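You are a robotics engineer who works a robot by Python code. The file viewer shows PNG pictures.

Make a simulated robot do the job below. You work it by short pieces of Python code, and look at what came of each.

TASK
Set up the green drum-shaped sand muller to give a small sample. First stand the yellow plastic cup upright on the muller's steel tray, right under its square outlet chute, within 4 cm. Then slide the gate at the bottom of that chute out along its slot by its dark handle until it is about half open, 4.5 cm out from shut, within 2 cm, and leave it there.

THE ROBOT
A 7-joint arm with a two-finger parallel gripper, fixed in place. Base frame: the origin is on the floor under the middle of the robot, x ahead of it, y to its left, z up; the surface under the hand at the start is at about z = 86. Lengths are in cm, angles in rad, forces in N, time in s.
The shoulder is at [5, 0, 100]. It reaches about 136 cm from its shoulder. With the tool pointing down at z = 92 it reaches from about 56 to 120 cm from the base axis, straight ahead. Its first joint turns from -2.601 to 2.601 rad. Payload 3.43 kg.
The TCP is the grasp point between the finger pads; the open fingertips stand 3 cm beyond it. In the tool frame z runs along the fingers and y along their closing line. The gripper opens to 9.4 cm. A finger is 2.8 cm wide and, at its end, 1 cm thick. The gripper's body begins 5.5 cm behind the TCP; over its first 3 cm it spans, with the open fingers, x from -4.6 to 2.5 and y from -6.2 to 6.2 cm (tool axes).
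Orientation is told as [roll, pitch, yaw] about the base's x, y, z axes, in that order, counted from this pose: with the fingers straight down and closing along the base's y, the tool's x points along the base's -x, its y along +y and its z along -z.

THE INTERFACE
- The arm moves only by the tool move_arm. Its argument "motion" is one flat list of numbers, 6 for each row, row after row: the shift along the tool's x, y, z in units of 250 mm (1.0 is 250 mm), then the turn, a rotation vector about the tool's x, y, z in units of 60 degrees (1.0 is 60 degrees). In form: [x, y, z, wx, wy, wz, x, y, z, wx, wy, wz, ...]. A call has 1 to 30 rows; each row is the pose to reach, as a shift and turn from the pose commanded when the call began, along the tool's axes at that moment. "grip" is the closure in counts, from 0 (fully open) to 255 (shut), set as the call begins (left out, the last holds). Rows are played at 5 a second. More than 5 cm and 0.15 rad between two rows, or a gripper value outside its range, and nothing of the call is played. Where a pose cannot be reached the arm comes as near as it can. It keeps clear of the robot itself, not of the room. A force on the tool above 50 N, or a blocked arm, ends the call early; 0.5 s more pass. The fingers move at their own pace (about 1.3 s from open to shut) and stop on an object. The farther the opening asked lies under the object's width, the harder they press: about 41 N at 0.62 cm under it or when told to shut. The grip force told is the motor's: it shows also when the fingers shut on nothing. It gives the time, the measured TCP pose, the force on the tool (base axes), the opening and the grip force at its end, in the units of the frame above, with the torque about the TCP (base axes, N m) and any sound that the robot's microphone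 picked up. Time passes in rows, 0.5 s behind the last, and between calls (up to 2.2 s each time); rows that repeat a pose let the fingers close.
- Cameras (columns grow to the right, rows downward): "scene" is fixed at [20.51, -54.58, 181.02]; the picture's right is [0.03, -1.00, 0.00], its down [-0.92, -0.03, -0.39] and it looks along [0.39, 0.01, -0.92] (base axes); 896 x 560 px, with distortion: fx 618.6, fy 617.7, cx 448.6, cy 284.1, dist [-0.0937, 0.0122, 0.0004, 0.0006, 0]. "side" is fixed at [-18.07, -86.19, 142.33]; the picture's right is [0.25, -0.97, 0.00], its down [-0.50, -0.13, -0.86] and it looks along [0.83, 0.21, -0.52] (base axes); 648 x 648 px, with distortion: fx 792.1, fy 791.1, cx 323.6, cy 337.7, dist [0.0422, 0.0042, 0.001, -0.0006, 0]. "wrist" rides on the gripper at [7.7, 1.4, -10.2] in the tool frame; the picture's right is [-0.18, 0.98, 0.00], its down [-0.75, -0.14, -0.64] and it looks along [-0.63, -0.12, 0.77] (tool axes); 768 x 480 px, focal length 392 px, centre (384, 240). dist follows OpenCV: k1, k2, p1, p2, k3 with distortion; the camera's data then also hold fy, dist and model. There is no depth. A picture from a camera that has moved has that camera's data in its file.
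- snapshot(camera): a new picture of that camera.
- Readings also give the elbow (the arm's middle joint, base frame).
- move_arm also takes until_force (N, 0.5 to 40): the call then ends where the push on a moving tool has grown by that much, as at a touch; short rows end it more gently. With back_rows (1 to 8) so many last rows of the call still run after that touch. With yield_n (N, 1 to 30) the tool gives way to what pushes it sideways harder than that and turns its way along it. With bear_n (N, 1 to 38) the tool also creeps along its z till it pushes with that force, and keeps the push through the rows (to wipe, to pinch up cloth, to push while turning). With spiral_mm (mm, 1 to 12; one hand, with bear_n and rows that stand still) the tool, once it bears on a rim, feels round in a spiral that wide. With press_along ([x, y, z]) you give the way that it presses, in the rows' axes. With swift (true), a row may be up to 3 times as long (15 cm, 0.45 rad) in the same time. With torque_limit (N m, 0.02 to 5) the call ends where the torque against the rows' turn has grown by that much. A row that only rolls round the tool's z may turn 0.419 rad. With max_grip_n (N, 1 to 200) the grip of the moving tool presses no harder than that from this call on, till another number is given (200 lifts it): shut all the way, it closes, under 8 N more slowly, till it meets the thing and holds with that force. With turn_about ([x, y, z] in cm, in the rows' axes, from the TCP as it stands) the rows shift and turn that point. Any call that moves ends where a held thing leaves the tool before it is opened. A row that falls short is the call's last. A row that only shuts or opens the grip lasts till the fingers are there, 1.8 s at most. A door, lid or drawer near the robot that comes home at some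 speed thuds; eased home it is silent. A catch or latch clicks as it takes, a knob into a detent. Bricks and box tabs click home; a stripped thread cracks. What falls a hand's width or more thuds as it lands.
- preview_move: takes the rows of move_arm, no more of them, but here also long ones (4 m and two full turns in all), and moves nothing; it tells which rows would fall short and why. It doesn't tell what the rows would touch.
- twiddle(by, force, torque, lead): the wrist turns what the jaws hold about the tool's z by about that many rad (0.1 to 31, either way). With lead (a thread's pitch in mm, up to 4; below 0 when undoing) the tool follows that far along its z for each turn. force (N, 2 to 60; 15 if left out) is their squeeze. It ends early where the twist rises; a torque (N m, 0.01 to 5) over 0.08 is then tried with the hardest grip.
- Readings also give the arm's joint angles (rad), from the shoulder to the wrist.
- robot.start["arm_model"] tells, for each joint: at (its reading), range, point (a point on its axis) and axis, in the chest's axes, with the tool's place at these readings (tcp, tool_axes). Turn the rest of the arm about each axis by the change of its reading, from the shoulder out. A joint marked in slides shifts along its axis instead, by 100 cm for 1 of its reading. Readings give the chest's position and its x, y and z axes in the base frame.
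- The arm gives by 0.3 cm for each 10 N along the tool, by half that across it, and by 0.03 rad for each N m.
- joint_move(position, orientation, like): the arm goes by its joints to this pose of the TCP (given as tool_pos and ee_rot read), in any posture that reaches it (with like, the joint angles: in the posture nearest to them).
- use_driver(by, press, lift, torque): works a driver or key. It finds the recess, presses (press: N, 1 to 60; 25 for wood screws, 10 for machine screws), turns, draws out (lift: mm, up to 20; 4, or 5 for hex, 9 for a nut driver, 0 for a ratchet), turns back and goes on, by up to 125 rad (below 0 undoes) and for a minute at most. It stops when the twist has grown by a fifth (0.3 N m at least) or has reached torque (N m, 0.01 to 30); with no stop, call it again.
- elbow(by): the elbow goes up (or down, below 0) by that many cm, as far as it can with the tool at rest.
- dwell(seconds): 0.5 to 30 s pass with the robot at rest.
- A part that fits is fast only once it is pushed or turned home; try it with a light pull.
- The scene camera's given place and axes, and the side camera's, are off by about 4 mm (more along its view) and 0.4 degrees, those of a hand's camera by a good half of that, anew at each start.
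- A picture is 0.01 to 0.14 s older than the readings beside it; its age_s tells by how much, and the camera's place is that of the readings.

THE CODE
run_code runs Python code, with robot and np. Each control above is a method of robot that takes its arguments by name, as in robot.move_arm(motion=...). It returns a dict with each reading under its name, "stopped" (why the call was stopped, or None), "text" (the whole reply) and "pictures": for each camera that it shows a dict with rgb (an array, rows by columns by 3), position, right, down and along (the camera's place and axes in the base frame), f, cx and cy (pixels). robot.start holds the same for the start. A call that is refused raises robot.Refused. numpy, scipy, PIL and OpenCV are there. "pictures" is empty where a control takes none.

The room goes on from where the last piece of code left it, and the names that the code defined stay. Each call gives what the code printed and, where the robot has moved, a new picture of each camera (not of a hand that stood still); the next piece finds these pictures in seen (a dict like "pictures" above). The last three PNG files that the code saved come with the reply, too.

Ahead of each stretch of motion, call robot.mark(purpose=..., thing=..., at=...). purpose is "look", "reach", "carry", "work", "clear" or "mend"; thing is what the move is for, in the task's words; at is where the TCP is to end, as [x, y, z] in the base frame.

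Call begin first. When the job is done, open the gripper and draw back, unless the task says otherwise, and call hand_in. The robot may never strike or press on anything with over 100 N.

Request:
begin()

```text
The code runs in /workdir/runs/start0.
clock: 0.0
tool_pos: [46.53, -87.19, 115.28]
ee_rot: [0.0, -0.001, 0.0]
wrist_force: [-0.1, 0.3, 0.4]
torque: [-0.02, -0.02, 0.0]
width: 9.42
gripper_force: 0.1
joint angles: [1.126, 1.922, 0.236, 0.291, 0.0, -1.922, -1.126]
elbow: [42.22, -78.91, 132.1]
chest position: [0.03, 0.07, 100.02]
chest axes: [[1.0, 0.0, 0.0], [0.0, 1.0, 0.0], [0.0, 0.0, 1.0]]
at 0 s; pictures: scene, wrist, side
```

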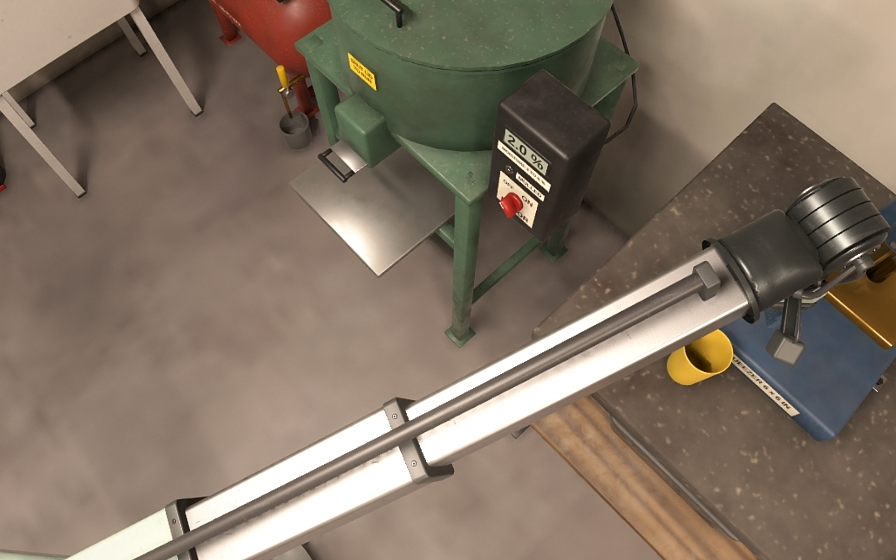

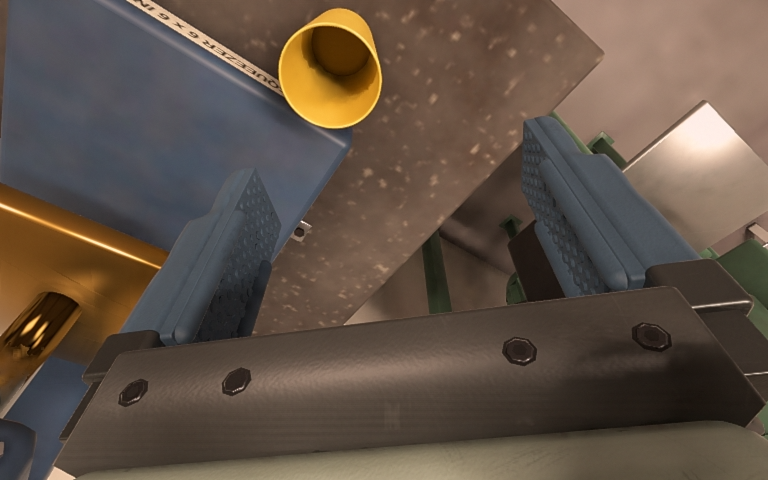

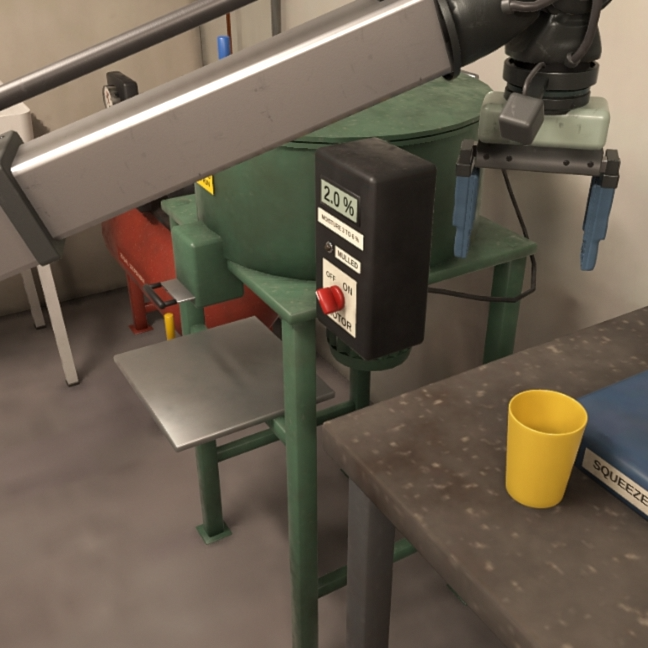

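```python
import cv2, json
from PIL import Image
S=robot.start
print(S.keys())
print(S['arm_model'])
for k,p in S['pictures'].items():
    print(k,{a:b for a,b in p.items() if a!='rgb'})
    Image.fromarray(p['rgb']).save(f'{k}0.png')
def crop(p,box,s,name):
    im=Image.fromarray(p['rgb']).crop(box); im=im.resize((im.width*s,im.height*s),Image.BICUBIC); im.save(name)
P=S['pictures']
crop(P['scene'],(270,70,490,290),5,'a.png')
crop(P['side'],(100,200,350,460),4,'b.png')
```

```text
dict_keys(['stopped', 'text', 'clock', 'tool_pos', 'ee_rot', 'wrist_force', 'torque', 'width', 'gripper_force', 'joint angles', 'elbow', 'chest position', 'chest axes', 'pictures', 'arm_model'])
{'at': [1.12644, 1.92196, 0.23597, 0.29217, 0.0, -1.92196, -1.12644], 'range': [[-2.56563, 2.56563], [0.66323, 2.40855], [0.0, 0.33161], [0.0, 0.33161], [-2.86234, 2.86234], [-2.00713, 2.00713], [-3.00197, 3.00197]], 'point': [[5.0, 0.0, -13.0], [5.0, 0.0, 0.0], [29.86, -52.22, 21.19], [42.46, -78.68, 31.92], [42.46, -78.68, 31.92], [46.49, -87.16, 35.36], [46.49, -87.16, 28.86]], 'axis': [[0.0, 0.0, -1.0], [-0.9029, -0.4298, 0.0], [0.4036, -0.8478, 0.344], [0.4036, -0.8478, 0.344], [0.4036, -0.8478, 0.344], [-0.9029, -0.4298, 0.0], [-0.0001, 0.0, -1.0]], 'slides': [False, False, True, True, False, False, False], 'tcp': [46.49, -87.16, 15.36], 'tool_axes': [[-1.0, 0.0001, 0.0001], [0.0001, 1.0, 0.0], [-0.0001, 0.0, -1.0]]}
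scene {'position': array([ 20.51, -54.58, 181.02]), 'right': array([ 0.0321, -0.9995,  0.    ]), 'down': array([-0.921 , -0.0296, -0.3883]), 'along': array([ 0.3881,  0.0125, -0.9215]), 'f': 618.6, 'cx': 448.6, 'cy': 284.1, 'fy': 617.7, 'dist': array([-0.0937,  0.0122,  0.0004,  0.0006,  0.    ]), 'model': 'radial', 'age_s': 0.099}
wrist {'position': array([ 38.92, -85.75, 125.62]), 'right': array([1.832e-01, 9.831e-01, 5.000e-04]), 'down': array([ 0.7536, -0.1407,  0.6421]), 'along': array([ 0.6313, -0.1172, -0.7666]), 'f': 392.0, 'cx': 384.0, 'cy': 240.0, 'age_s': 0.038}
side {'position': array([-18.07, -86.19, 142.33]), 'right': array([ 0.2481, -0.9687,  0.    ]), 'down': array([-0.5005, -0.1282, -0.8562]), 'along': array([ 0.8294,  0.2124, -0.5167]), 'f': 792.1, 'cx': 323.6, 'cy': 337.7, 'fy': 791.1, 'dist': array([ 0.0422,  0.0042,  0.001 , -0.0006,  0.    ]), 'model': 'radial', 'age_s': 0.096}
at 0 s; pictures: side0.png, a.png, b.png
```

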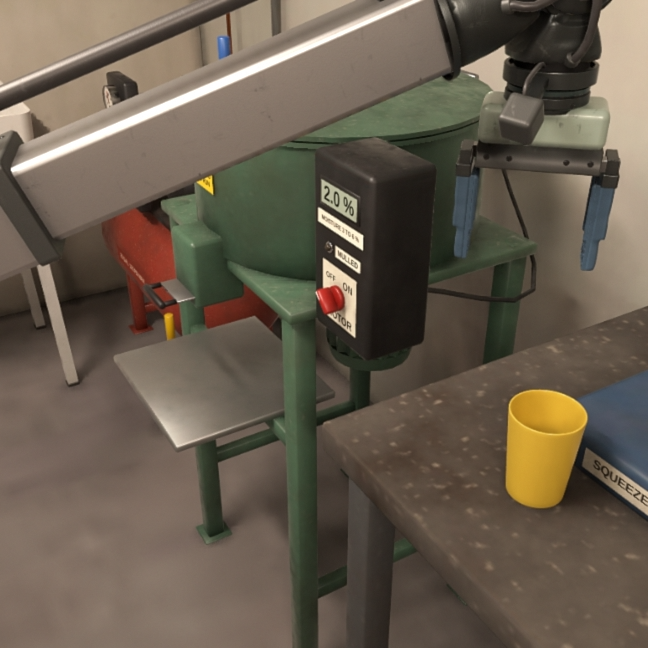

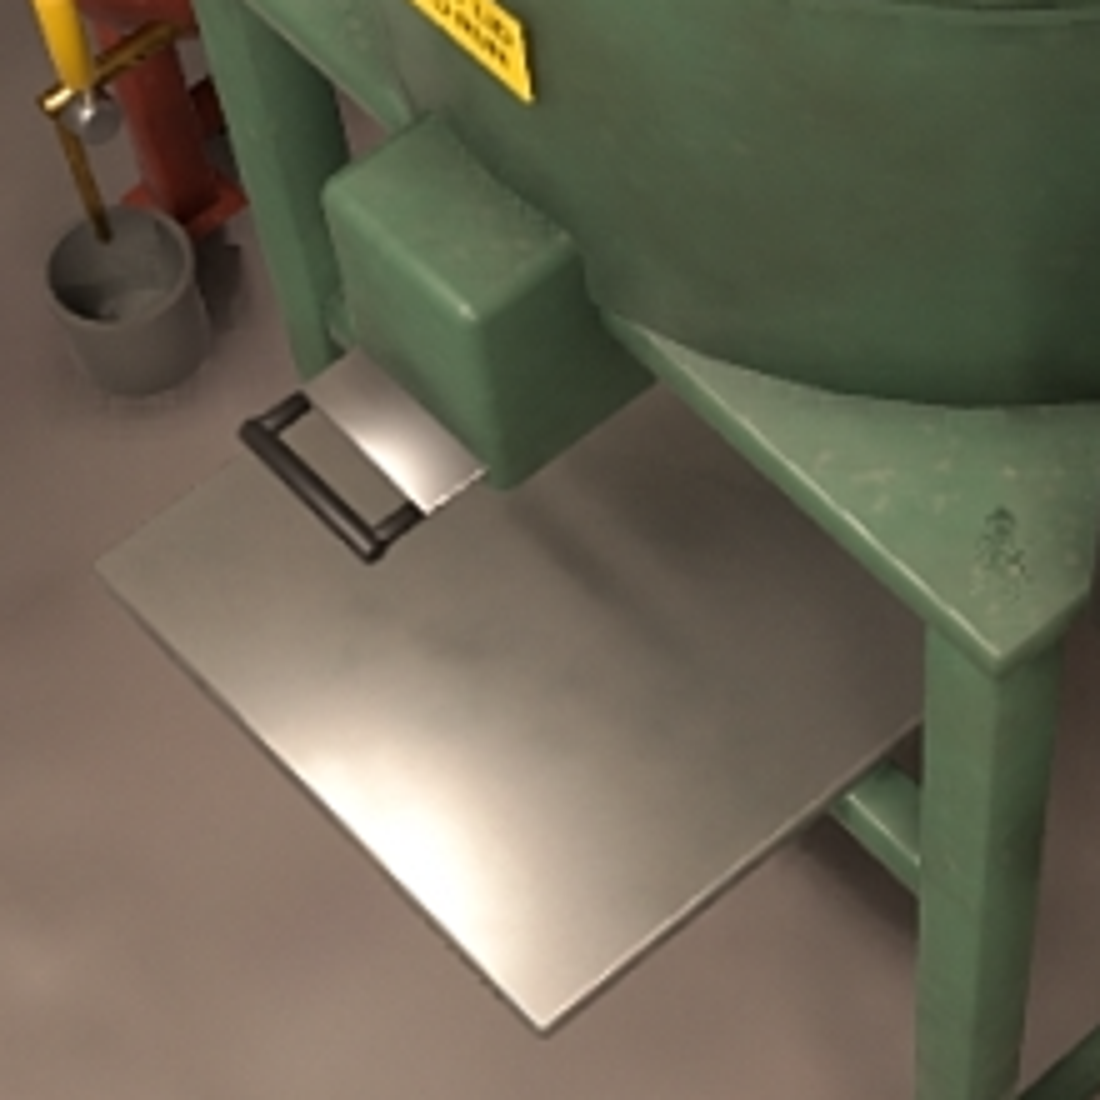

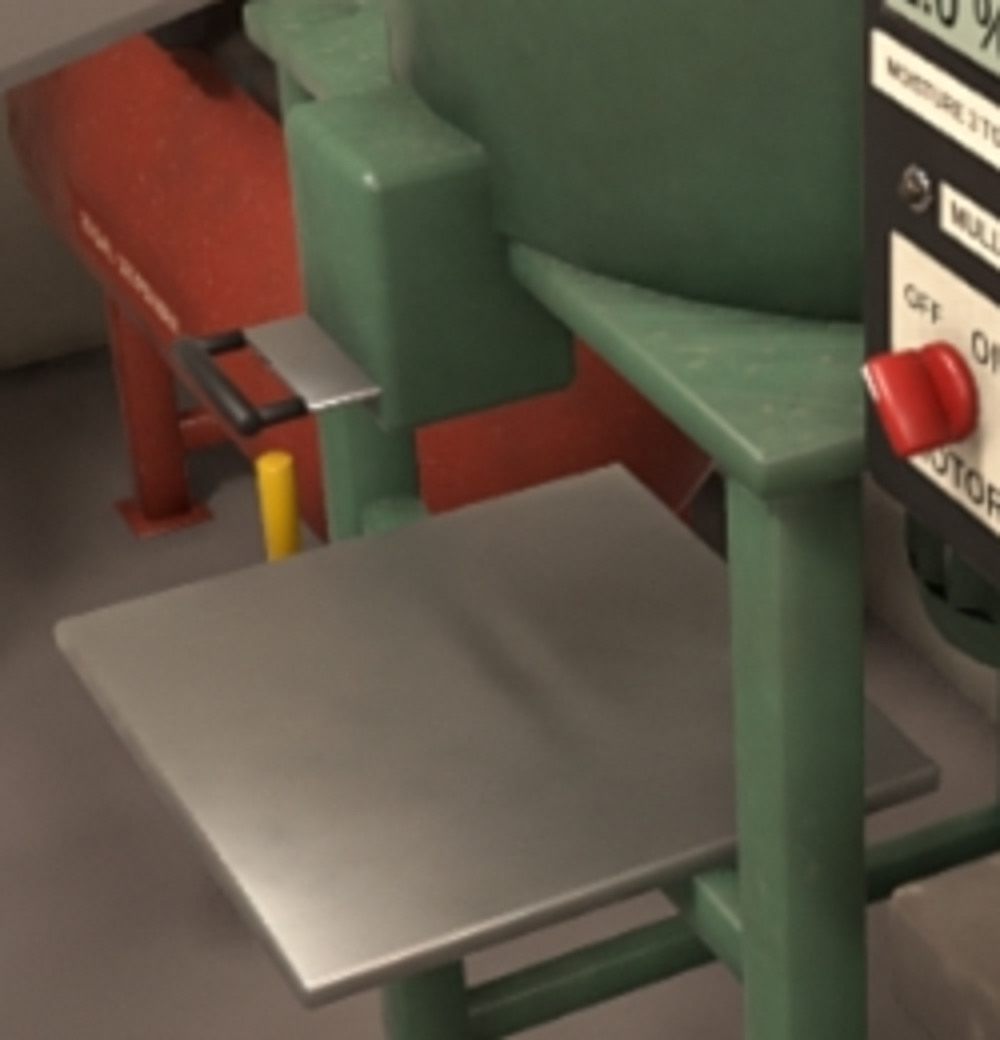

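```python
np.set_printoptions(precision=2,suppress=True,linewidth=150)
def Kd(p):
    K=np.array([[p['f'],0,p['cx']],[0,p.get('fy',p['f']),p['cy']],[0,0,1.]]); d=np.array(p.get('dist',np.zeros(5)),float); return K,d
def Rc(p): return np.array([p['right'],p['down'],p['along']],float)
def ray(p,uv):
    K,d=Kd(p); x=cv2.undistortPoints(np.array([[uv]],float),K,d)[0,0]
    v=Rc(p).T@np.array([x[0],x[1],1]); return np.array(p['position'],float),v/np.linalg.norm(v)
def proj(p,X):
    K,d=Kd(p); X=np.atleast_2d(X).astype(float); Xc=(X-p['position'])@Rc(p).T
    return cv2.projectPoints(Xc,np.zeros(3),np.zeros(3),K,d)[0][:,0]
def tri(*obs):
    A=np.zeros((3,3));b=np.zeros(3);rs=[ray(p,uv) for p,uv in obs]
    for o,v in rs:
        M=np.eye(3)-np.outer(v,v);A+=M;b+=M@o
    X=np.linalg.solve(A,b)
    return X,[round(float(np.linalg.norm(np.cross(X-o,v))),2) for o,v in rs]
def onz(p,uv,z):
    o,v=ray(p,uv); return o+v*(z-o[2])/v[2]
sc,sd,wr=P['scene'],P['side'],P['wrist']
fa=lambda x,y:(270+(x+.5)/5-.5,70+(y+.5)/5-.5)
fb=lambda x,y:(100+(x+.5)/4-.5,200+(y+.5)/4-.5)
pts={'tray near':((541,1026),(309,991)),'tray left':((95,566),(55,626)),
'chute top near':((468,314),(371,180)),'chute top left':((327,188),(289,110)),'chute bot near':((505,490),(392,434)),
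'plate out near':((427,513),(311,407)),'plate in near':((487,468),(380,390)),'plate out far':((302,388),(243,331)),'plate in far':((358,348),(305,314)),
'handle near':((374,552),(250,424)),'handle far':((248,428),(183,346)),'table corner':((997,660),(762,462))}
T={}
for k,(a,b) in pts.items():
    X,e=tri((sc,fa(*a)),(sd,fb(*b)));T[k]=X;print(k,X,e)
crop(sc,(640,300,780,420),7,'a.png')
crop(sd,(480,370,620,520),6,'b.png')
crop(wr,(250,0,410,160),6,'c.png')
```

```text
tray near [ 72.82 -38.23  61.31] [0.39, 0.39]
tray left [ 94.73 -16.05  61.74] [0.27, 0.27]
chute top near [ 88.1  -37.3   90.06] [0.29, 0.29]
chute top left [ 93.51 -31.54  90.2 ] [0.22, 0.22]
chute bot near [ 88.13 -37.25  78.58] [0.2, 0.2]
plate out near [ 85.62 -34.82  80.81] [0.33, 0.33]
plate in near [ 87.76 -36.94  80.76] [0.32, 0.32]
plate out far [ 91.31 -29.3   80.75] [0.3, 0.3]
plate in far [ 93.15 -31.35  80.91] [0.3, 0.3]
handle near [ 83.89 -32.93  80.69] [0.33, 0.33]
handle far [ 89.41 -27.41  80.74] [0.33, 0.33]
table corner [ 76.55 -56.67  86.26] [0.33, 0.33]
at 0 s; pictures: a.png, b.png, c.png
```

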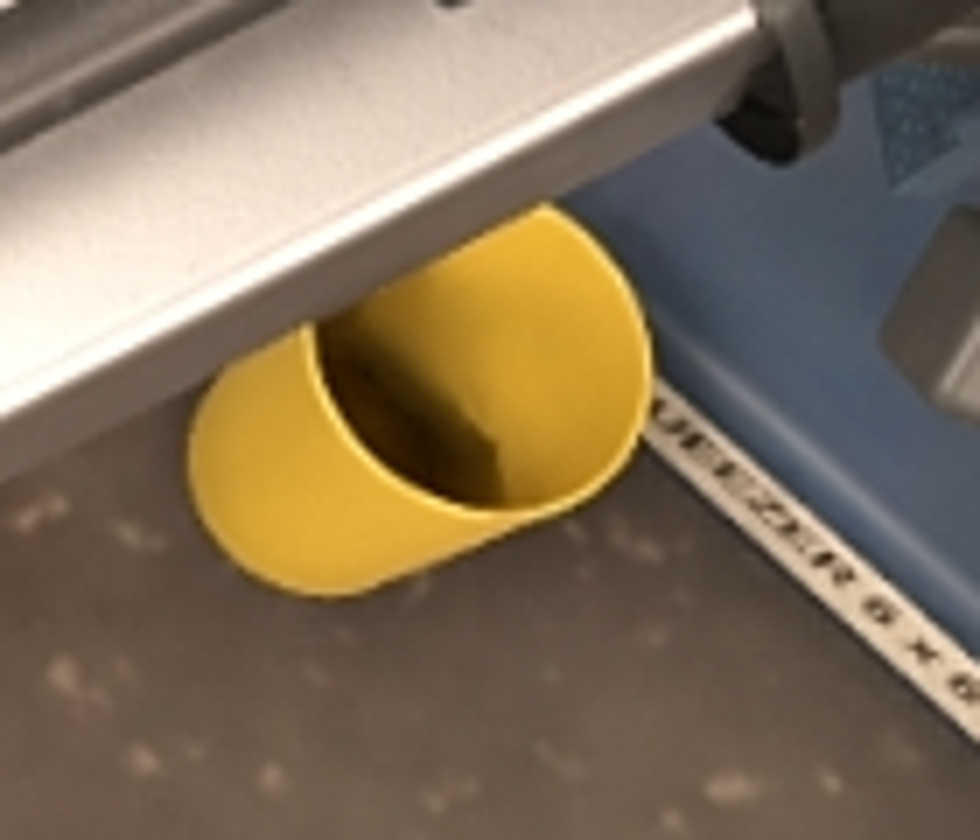

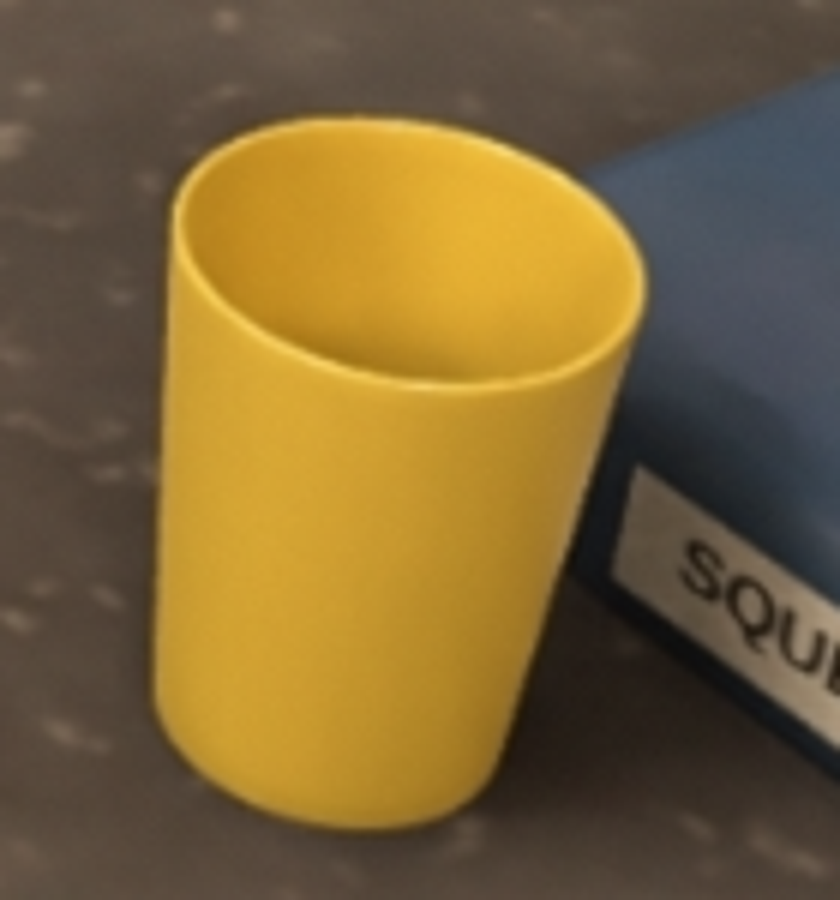

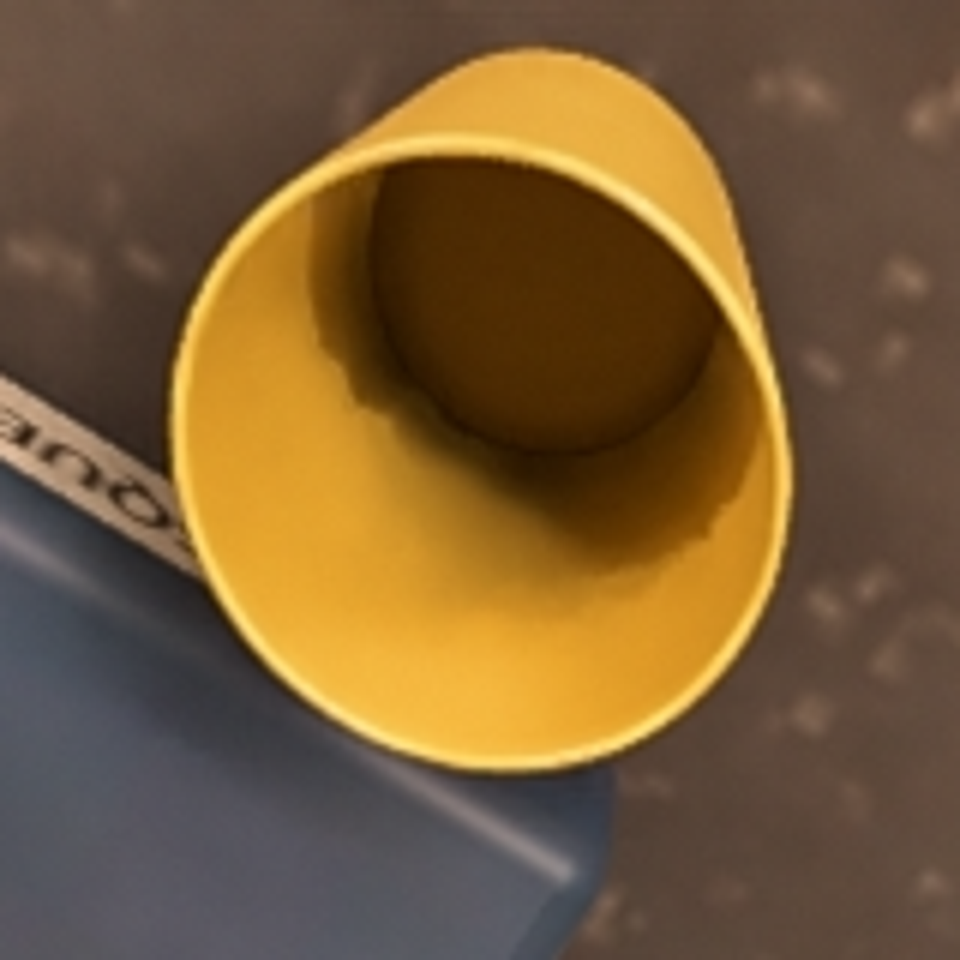

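```python
from scipy.optimize import least_squares
def f_(x0,y0,s): return lambda x,y:(x0+(x+.5)/s-.5,y0+(y+.5)/s-.5)
g1,g2,g3=f_(640,300,7),f_(480,370,6),f_(250,0,6)
rim=[(sc,[g1(*q) for q in [(550,205),(620,262),(654,360),(625,455),(560,508),(490,521),(400,490),(330,415),(303,330)]]),
(sd,[g2(*q) for q in [(171,220),(220,148),(350,116),(500,140),(600,197),(648,285),(590,365),(450,394),(300,360),(205,290)]]),
(wr,[g3(*q) for q in [(168,420),(215,255),(320,165),(450,132),(600,172),(720,280),(794,480),(745,645),(640,742),(510,774),(350,730),(225,610)]])]
base=[(sc,[g1(*q) for q in [(188,460),(205,530),(260,583),(330,598),(200,400)]]),(sd,[g2(*q) for q in [(158,720),(200,775),(280,817),(370,830),(450,812),(490,778)]]),(wr,[g3(*q) for q in [(470,62),(540,47),(620,65),(690,125)]])]
def res(x):
    cx,cy,zt,rt,zb,rb=x;r=[]
    for p,u in rim: r+=[np.linalg.norm(onz(p,q,zt)[:2]-[cx,cy])-rt for q in u]
    for p,u in base: r+=[np.linalg.norm(onz(p,q,zb)[:2]-[cx,cy])-rb for q in u]
    return r
s=least_squares(res,[47,-91,96,3.7,86,3]);print(s.x,np.std(s.fun))
for nm,L,z in(('rim',rim,s.x[2]),('base',base,s.x[4])):
  for p,u in L:
    Q=np.array([onz(p,q,z)[:2] for q in u]); t=least_squares(lambda x:np.linalg.norm(Q-x[:2],axis=1)-x[2],[47,-91,3.5]);print(nm,t.x)
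# bench corner and others
print('bench corner',tri((sc,(532,332)),(sd,(320,425)),(wr,(605,53))))
for q in [(532,332),(596,398),(757,558),(775,103),(895,190)]: print('bench',onz(sc,q,86))
for q in [(320,425),(560,645),(647,307)]: print('bench sd',onz(sd,q,86))
print('blue corner',tri((wr,g3(565,870)),(sd,(583,432))))
crop(sc,(480,220,896,560),3,'a.png')
crop(sc,(430,40,680,360),3,'b.png')
```

```text
[ 47.28 -91.38  96.65   3.71  87.12   3.12] 0.20825964071554443
rim [ 47.12 -91.1    3.69]
rim [ 47.37 -91.75   3.72]
rim [ 47.3  -91.25   3.7 ]
base [ 46.97 -90.95   2.88]
base [ 47.02 -91.68   2.88]
base [ 47.07 -91.11   2.72]
bench corner (array([ 52.65, -67.3 ,  86.26]), [0.33, 0.35, 0.05])
bench [ 52.55 -67.04  86.  ]
bench [ 41.99 -76.87  86.  ]
bench [ 18.69 -99.52  86.  ]
bench [ 101.56 -116.59   86.  ]
bench [  82.52 -136.73   86.  ]
bench sd [ 53.19 -67.51  86.  ]
bench sd [ 29.26 -94.39  86.  ]
bench sd [  92.53 -106.65   86.  ]
blue corner (array([ 56.74, -95.  ,  87.65]), [1.65, 1.65])
at 0 s; pictures: a.png, b.png
```

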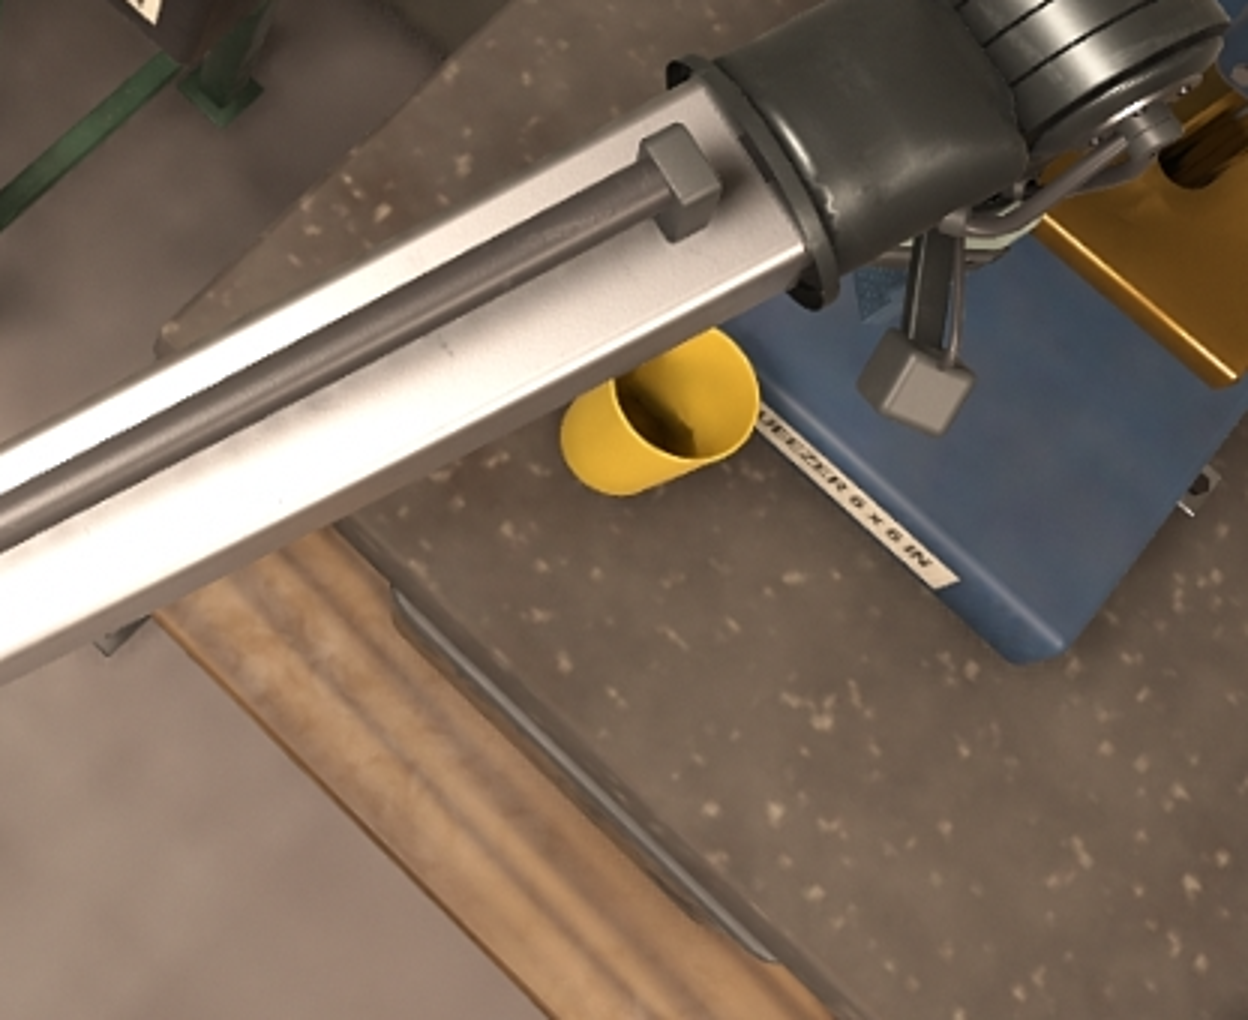

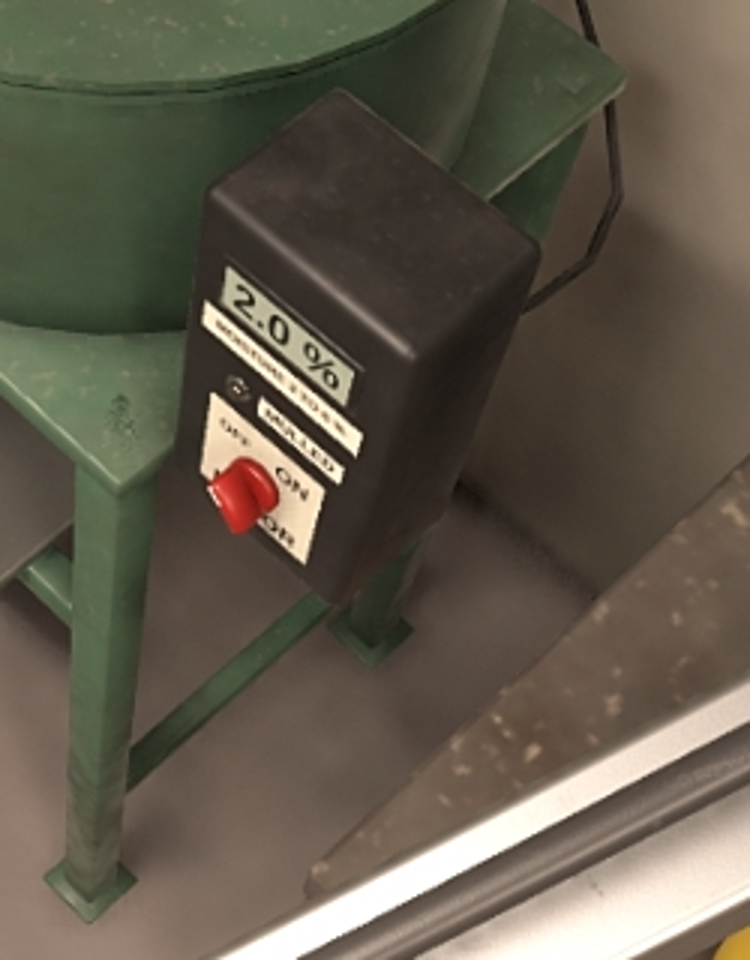

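```python
crop(sd,(430,0,648,290),4,'a.png')
crop(sc,(700,160,896,380),5,'b.png')
print('chute bot back',onz(sd,fb(572,385),78.5), 'near',onz(sd,fb(392,434),78.5), onz(sc,fa(505,490),78.5))
print('tray back',onz(sd,fb(616,463),61.5),onz(sd,fb(940,768),61.5))
print('label top left', onz(sd,g2(638,463),89),onz(sd,g2(610,578),86.5))
print('blue base',onz(sd,g2(570,572),86),onz(sd,g2(838,790),86))
for z in (89,90,91): print(z,onz(wr,g3(565,870),z),onz(wr,g3(0,520),z),onz(sc,(480+1060/3,220+645/3),z), onz(sc,g1(680,330),z))
h=f_(430,40,3)
print('box top near',tri((sc,h(413,357)),(sd,(377,181))))
print('box bot near',tri((sc,h(338,605)),(sd,(368,359))))
print('knob',tri((sc,h(215,490)),(sd,(317,294))))
crop(wr,(100,90,768,400),2,'c.png')
```

```text
chute bot back [ 94.37 -43.12  78.5 ] near [ 88.43 -37.33  78.5 ] [ 88.06 -37.07  78.5 ]
tray back [116.76 -36.7   61.5 ] [ 94.21 -59.46  61.5 ]
label top left [ 52.81 -96.65  89.  ] [ 52.64 -96.57  86.5 ]
blue base [ 53.26 -95.97  86.  ] [  48.56 -100.25   86.  ]
89 [ 55.94 -93.05  89.  ] [  48.73 -100.1    89.  ] [  36.23 -112.6    89.  ] [ 49.99 -99.16  89.  ]
90 [ 55.48 -92.85  90.  ] [ 48.46 -99.71  90.  ] [  36.06 -111.97   90.  ] [ 49.67 -98.67  90.  ]
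91 [ 55.01 -92.65  91.  ] [ 48.2  -99.31  91.  ] [  35.89 -111.34   91.  ] [ 49.35 -98.19  91.  ]
box top near (array([ 70.06, -69.74, 109.75]), [0.4, 0.4])
box bot near (array([ 69.66, -69.57,  85.1 ]), [0.29, 0.29])
knob (array([ 72.81, -61.8 ,  92.33]), [0.21, 0.21])
at 0 s; pictures: a.png, b.png, c.png
```

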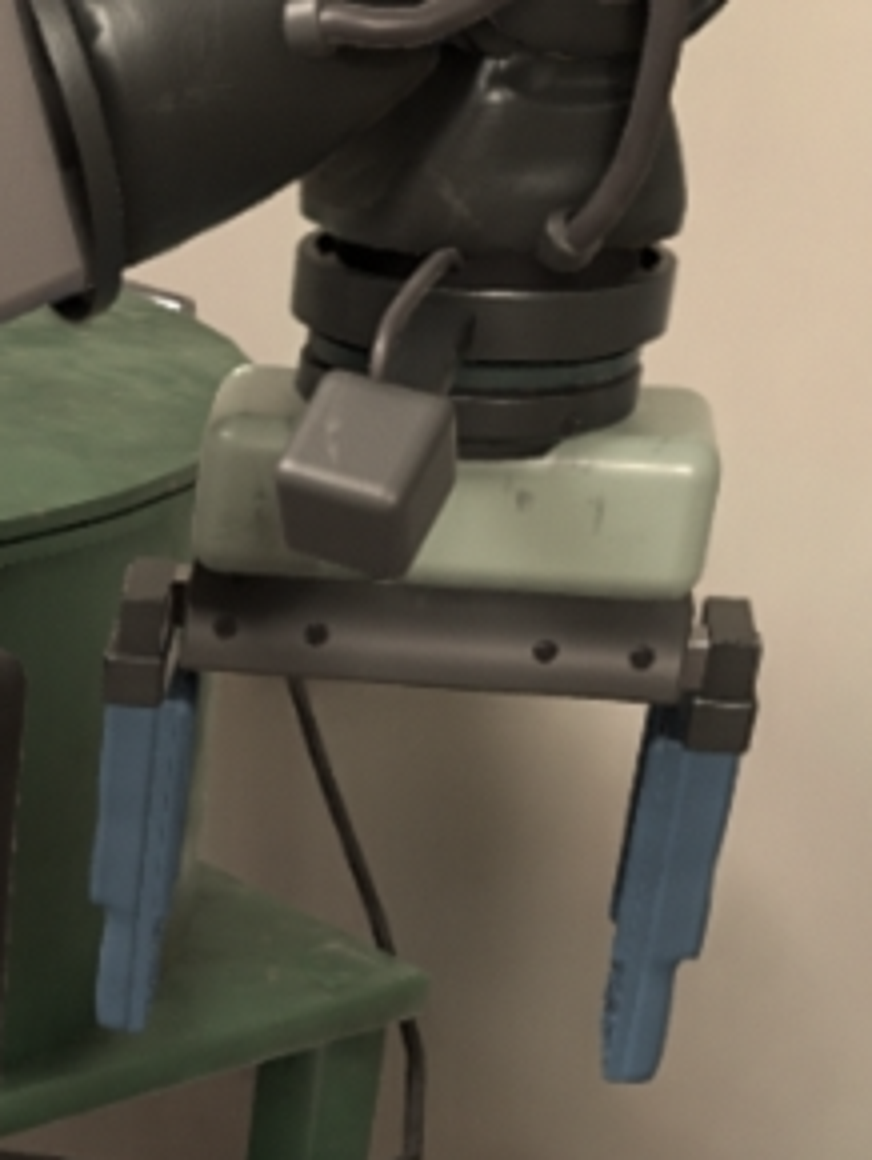

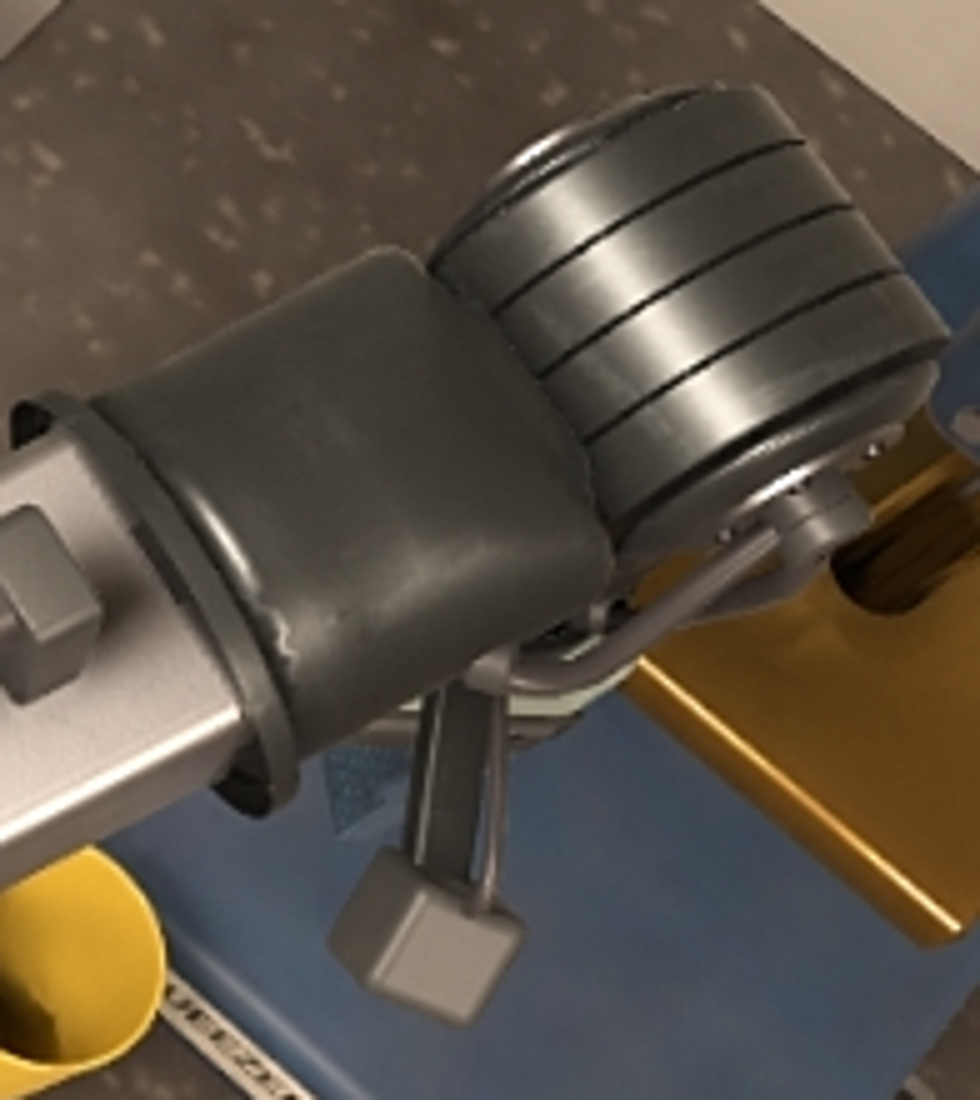

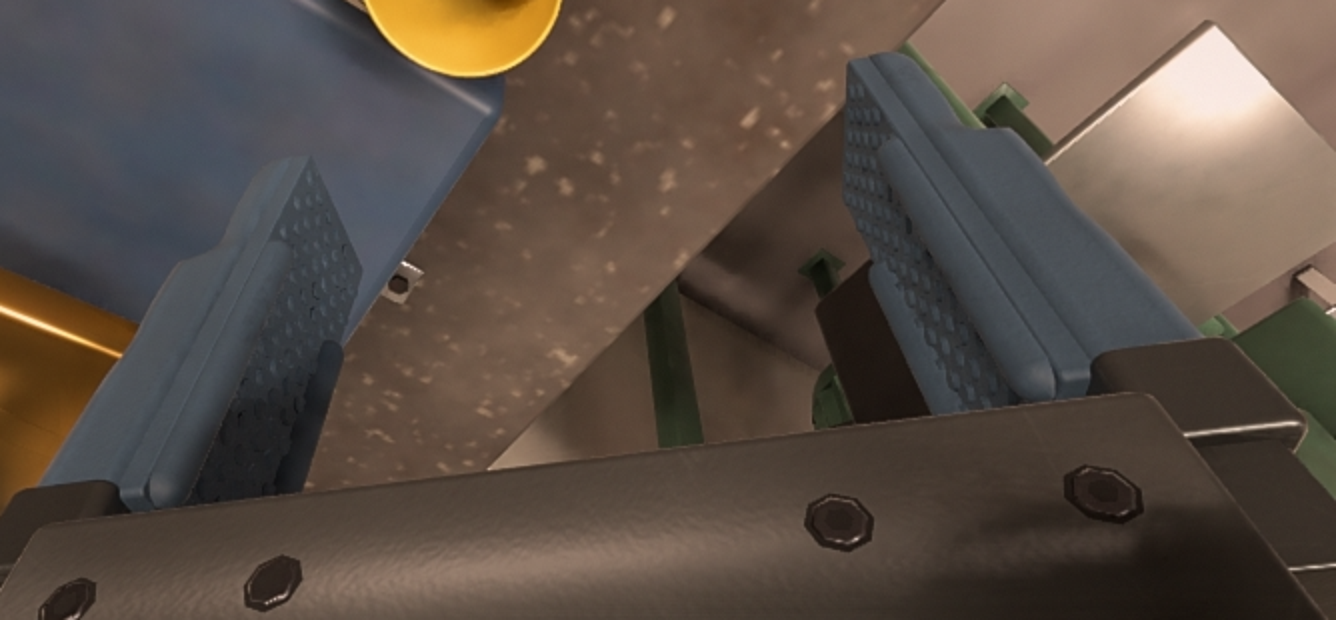

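```python
from scipy.spatial.transform import Rotation as Ro, Slerp
R0=np.diag([-1.,1,-1])
def pose(r): return np.array(r['tool_pos'],float), Ro.from_euler('xyz',r['ee_rot']).as_matrix()@R0
p0,Rs=pose(S)
k1,k2=f_(430,0,4),f_(700,160,5)
for a,b in [((280,468),(366,982)),((395,497),(466,1026)),((452,400),(527,932))]:
    X,e=tri((sd,k1(*a)),(sc,k2(*b)));print('cam corner',Rs.T@(X-p0),e)
def Rside(yaw,tilt=0,roll=0):
    y,t=np.radians([yaw,tilt]); z=np.array([np.cos(y)*np.cos(t),np.sin(y)*np.cos(t),-np.sin(t)])
    yy=np.array([np.sin(y),-np.cos(y),0]); x=np.cross(yy,z)
    return np.c_[x,yy,z]@Ro.from_euler('z',roll,degrees=True).as_matrix()
def ik(p,R):
    w=p-20*R[:,2]-[5,0,100];L=np.linalg.norm(w);u=w/L
    yaw=np.arctan2(u[1],u[0]);el=np.arcsin(u[2])
    rt=np.array([np.sin(yaw),-np.cos(yaw),0]);dn=np.cross(u,rt)
    z=R[:,2];q6=-np.arccos(z@u);b=z-(z@u)*u;b/=np.linalg.norm(b)
    q5=np.arctan2(np.cross(dn,b)@u,dn@b)
    ax=Ro.from_rotvec(u*q5).apply(rt); x0=np.cross(z,ax)
    q7=np.arctan2(np.cross(x0,R[:,0])@z,x0@R[:,0])
    return np.array([-yaw,el+np.pi/2,L,q5,q6,q7])
print(ik(p0,Rs))
def rows(cur,poses):
    p,R=cur;o=[]
    for q,Q in poses: o+=list(R.T@(q-p)/25)+list(Ro.from_matrix(R.T@Q).as_rotvec()/np.radians(60))
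    return [float(v) for v in o]
def bez(C,t):
    C=[np.array(c,float) for c in C]
    while len(C)>1: C=[a*(1-t)+b*t for a,b in zip(C,C[1:])]
    return C[0]
def ease(t,a=.25):
    t=min(max(t,0),1);v=1/(1-a)
    return v*t*t/(2*a) if t<a else (1-v*(1-t)**2/(2*a) if t>1-a else v*(t-a/2))
def sl(A,B,t): return A@Ro.from_rotvec(Ro.from_matrix(A.T@B).as_rotvec()*t).as_matrix()
def show(cur,poses):
    pp,RR=cur
    for q,Q in poses:
        print(q,'tip',q+3*Q[:,2],'wr',q-20*Q[:,2],'q',ik(q,Q),'step %.1f %.3f'%(np.linalg.norm(q-pp),Ro.from_matrix(RR.T@Q).magnitude()));pp,RR=q,Q
cup=np.array([47.25,-91.25,86.0])
Rg=Rside(-85,2); d=Rside(-85)[:,2]
pg=cup+[0,0,6.1]-1.0*d
pre=pg-8.5*d+[0,0,1.5]
cmd=(p0,R0.copy())
N=22
path=[(bez([p0,p0+[0,5,-6],pre-2*d+[0,0,5],pre],ease(i/N)),sl(R0,Rg,ease(i/N))) for i in range(1,N+1)]
show(cmd,path)
print(robot.preview_move(motion=rows(cmd,path+[(pg,Rg)]))['text'])
```

```text
cam corner [  9.53   2.99 -11.97] [0.2, 0.2]
cam corner [ 10.29   1.06 -11.81] [0.23, 0.23]
cam corner [  8.86   0.34 -13.09] [0.2, 0.2]
[  1.13   1.92 102.81   0.    -1.92  -1.13]
[ 46.53 -87.11 115.18] tip [ 46.51 -87.13 112.18] wr [ 46.66 -86.97 135.18] q [  1.12   1.92 102.65  -0.01  -1.92  -1.13] step 0.1 0.012
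[ 46.53 -86.86 114.88] tip [ 46.46 -86.95 111.88] wr [ 47.02 -86.31 134.86] q [  1.12   1.92 102.13  -0.04  -1.9   -1.16] step 0.4 0.035
[ 46.53 -86.47 114.35] tip [ 46.36 -86.66 111.36] wr [ 47.62 -85.2  134.28] q [  1.11   1.92 101.24  -0.08  -1.88  -1.2 ] step 0.7 0.059
[ 46.52 -85.93 113.59] tip [ 46.24 -86.27 110.62] wr [ 48.4  -83.63 133.37] q [ 1.09  1.91 99.96 -0.14 -1.85 -1.25] step 0.9 0.082
[ 46.52 -85.28 112.56] tip [ 46.1  -85.83 109.64] wr [ 49.31 -81.61 132.02] q [ 1.07  1.9  98.24 -0.22 -1.8  -1.31] step 1.2 0.105
[ 46.5  -84.55 111.27] tip [ 45.94 -85.35 108.43] wr [ 50.26 -79.22 130.18] q [ 1.05  1.89 96.1  -0.3  -1.74 -1.38] step 1.5 0.126
[ 46.49 -83.88 109.89] tip [ 45.8  -84.93 107.17] wr [ 51.04 -76.82 128.04] q [ 1.03  1.87 93.84 -0.39 -1.66 -1.45] step 1.5 0.129
[ 46.47 -83.27 108.47] tip [ 45.69 -84.58 105.88] wr [ 51.63 -74.49 125.68] q [ 1.01  1.86 91.56 -0.47 -1.59 -1.5 ] step 1.5 0.129
[ 46.45 -82.73 107.01] tip [ 45.61 -84.29 104.59] wr [ 52.01 -72.27 123.13] q [ 0.99  1.83 89.26 -0.55 -1.5  -1.56] step 1.6 0.129
[ 46.43 -82.26 105.54] tip [ 45.57 -84.07 103.31] wr [ 52.18 -70.19 120.41] q [ 0.98  1.81 87.   -0.62 -1.41 -1.6 ] step 1.5 0.129
[ 46.41 -81.87 104.06] tip [ 45.55 -83.9  102.04] wr [ 52.14 -68.27 117.57] q [ 0.97  1.78 84.81 -0.7  -1.32 -1.64] step 1.5 0.129
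[ 46.39 -81.55 102.6 ] tip [ 45.57 -83.8  100.8 ] wr [ 51.89 -66.55 114.64] q [ 0.96  1.75 82.72 -0.77 -1.22 -1.67] step 1.5 0.129
[ 46.38 -81.31 101.16] tip [ 45.62 -83.75  99.59] wr [ 51.43 -65.05 111.65] q [ 0.95  1.72 80.77 -0.85 -1.12 -1.69] step 1.5 0.129
[ 46.37 -81.16  99.76] tip [ 45.71 -83.76  98.43] wr [ 50.78 -63.79 108.65] q [ 0.95  1.68 78.99 -0.94 -1.02 -1.7 ] step 1.4 0.129
[ 46.37 -81.09  98.42] tip [ 45.83 -83.83  97.33] wr [ 49.94 -62.8  105.68] q [ 0.95  1.64 77.43 -1.03 -0.91 -1.7 ] step 1.3 0.129
[ 46.37 -81.11  97.14] tip [ 45.98 -83.96  96.29] wr [ 48.92 -62.09 102.78] q [ 0.96  1.61 76.1  -1.13 -0.81 -1.69] step 1.3 0.129
[ 46.37 -81.21  95.96] tip [ 46.16 -84.14  95.35] wr [ 47.78 -61.68 100.04] q [ 0.96  1.57 75.07 -1.25 -0.7  -1.66] step 1.2 0.126
[ 46.39 -81.36  95.05] tip [ 46.33 -84.33  94.63] wr [ 46.73 -61.56  97.86] q [ 0.98  1.54 74.4  -1.37 -0.62 -1.62] step 0.9 0.105
[ 46.4  -81.52  94.38] tip [ 46.48 -84.51  94.1 ] wr [ 45.86 -61.62  96.25] q [ 0.99  1.52 74.03 -1.48 -0.56 -1.56] step 0.7 0.082
[ 46.41 -81.66  93.94] tip [ 46.59 -84.65  93.76] wr [ 45.21 -61.73  95.15] q [ 0.99  1.51 73.83 -1.56 -0.52 -1.52] step 0.5 0.059
[ 46.42 -81.75  93.68] tip [ 46.66 -84.74  93.56] wr [ 44.81 -61.84  94.51] q [ 1.    1.5  73.75 -1.62 -0.49 -1.48] step 0.3 0.035
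[ 46.42 -81.79  93.6 ] tip [ 46.68 -84.77  93.5 ] wr [ 44.68 -61.87  94.3 ] q [ 1.    1.49 73.73 -1.64 -0.48 -1.47] step 0.1 0.012
every row is in reach
at 0 s; pictures: scene, wrist, side
```

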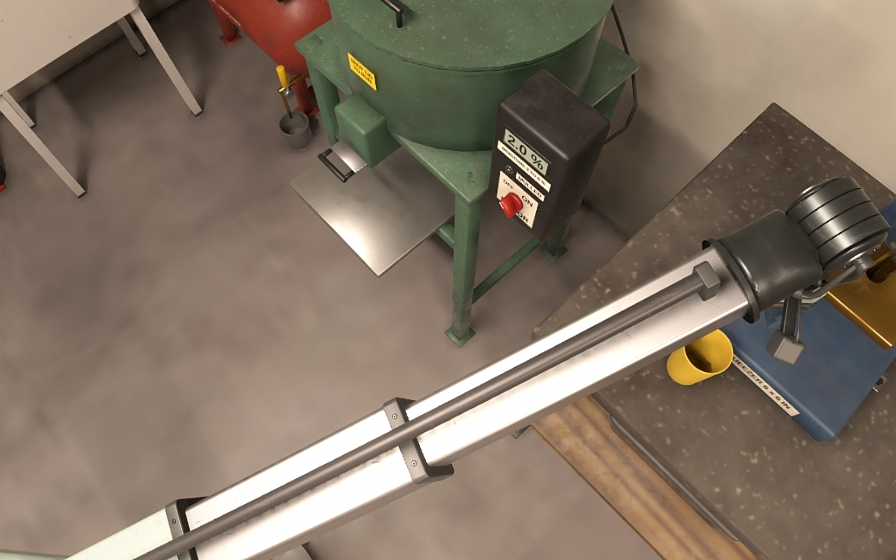

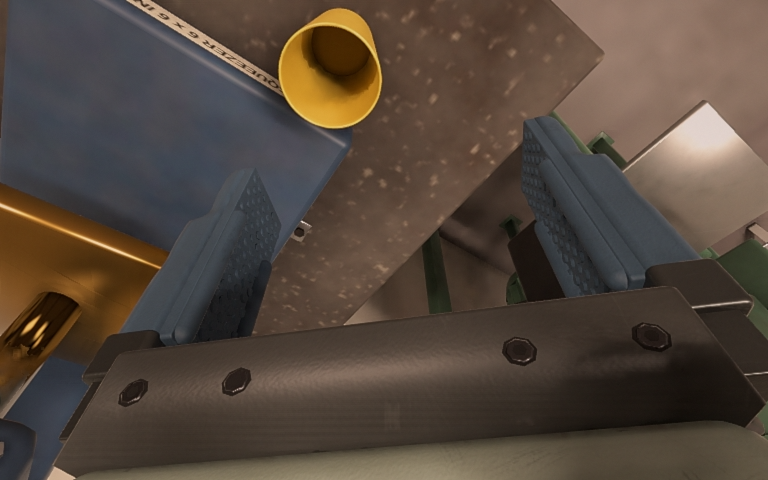

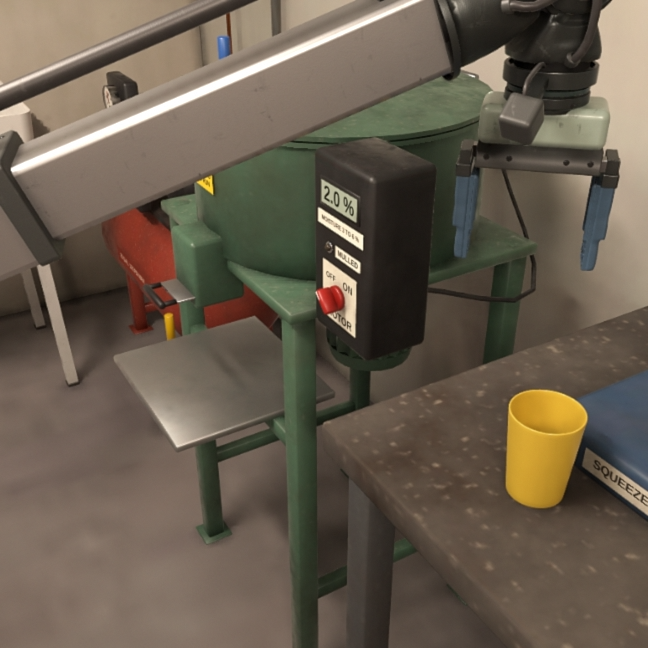

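```python
def go(path,**kw):
    global cmd,last
    last=robot.move_arm(motion=rows(cmd,path),**kw)
    print(last['text'])
    p,R=pose(last)
    print('err',p-path[-1][0],Ro.from_matrix(R@path[-1][1].T).as_rotvec()*57.3)
    cmd=path[-1] if not last['stopped'] else (p,R)
    return last
robot.mark(purpose='reach',thing='yellow plastic cup',at=[float(v) for v in pg])
r=go(path,grip=0)
```

```text
clock: 4.7
tool_pos: [46.54, -81.73, 93.68]
ee_rot: [-0.037, 1.537, 1.618]
wrist_force: [0.2, -0.4, 0.4]
torque: [0.04, 0.0, -0.03]
width: 9.42
gripper_force: 0.0
joint angles: [0.998, 1.492, 0.093, 0.145, -1.642, -0.49, -1.47]
elbow: [39.15, -53.23, 95.26]
joints allow a turn about the tool's z of: [4.363, -1.571]
chest position: [0.03, 0.07, 100.02]
chest axes: [[1.0, 0.0, 0.0], [0.0, 1.0, 0.0], [0.0, 0.0, 1.0]]
err [0.12 0.06 0.08] [-0.06 -0.08 -0.18]
at 5 s; pictures: scene, wrist, side
```

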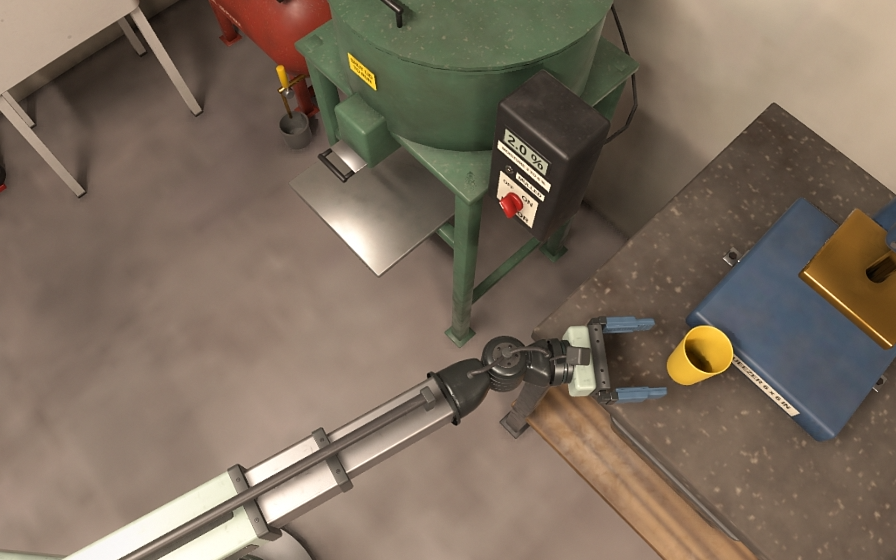

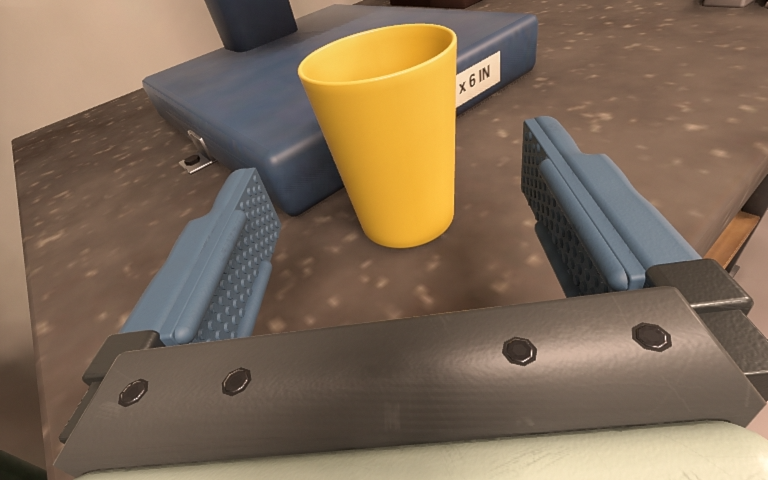

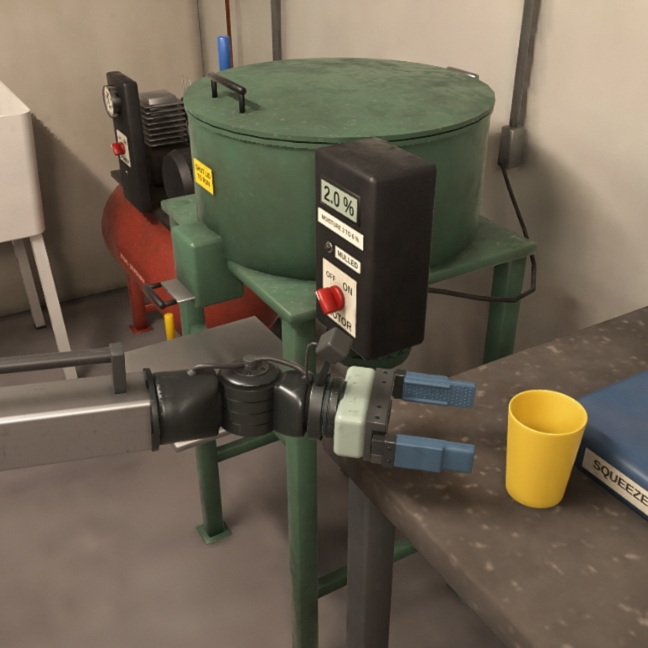

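```python
P1=dict(seen); w1=P1['wrist']
def circ(c,r,z): 
    a=np.linspace(0,2*np.pi,40);return np.c_[c[0]+r*np.cos(a),c[1]+r*np.sin(a),np.full(40,z)]
def overlay(p,Xs,box,s,name):
    im=np.array(Image.fromarray(p['rgb']).crop(box).resize(((box[2]-box[0])*s,(box[3]-box[1])*s),Image.BICUBIC))
    for u in proj(p,Xs):
        cv2.circle(im,(int((u[0]-box[0]+.5)*s),int((u[1]-box[1]+.5)*s)),2,(255,0,0),-1)
    Image.fromarray(im).save(name)
X=np.r_[circ(cup,3.7,96.6),circ(cup,2.85,86)]
overlay(w1,X,(260,0,500,270),4,'a.png')
overlay(wr,X,(250,0,410,160),5,'b.png')
crop(P1['side'],(130,310,500,500),3,'c.png')
```

```text
at 5 s; pictures: a.png, b.png, c.png
```

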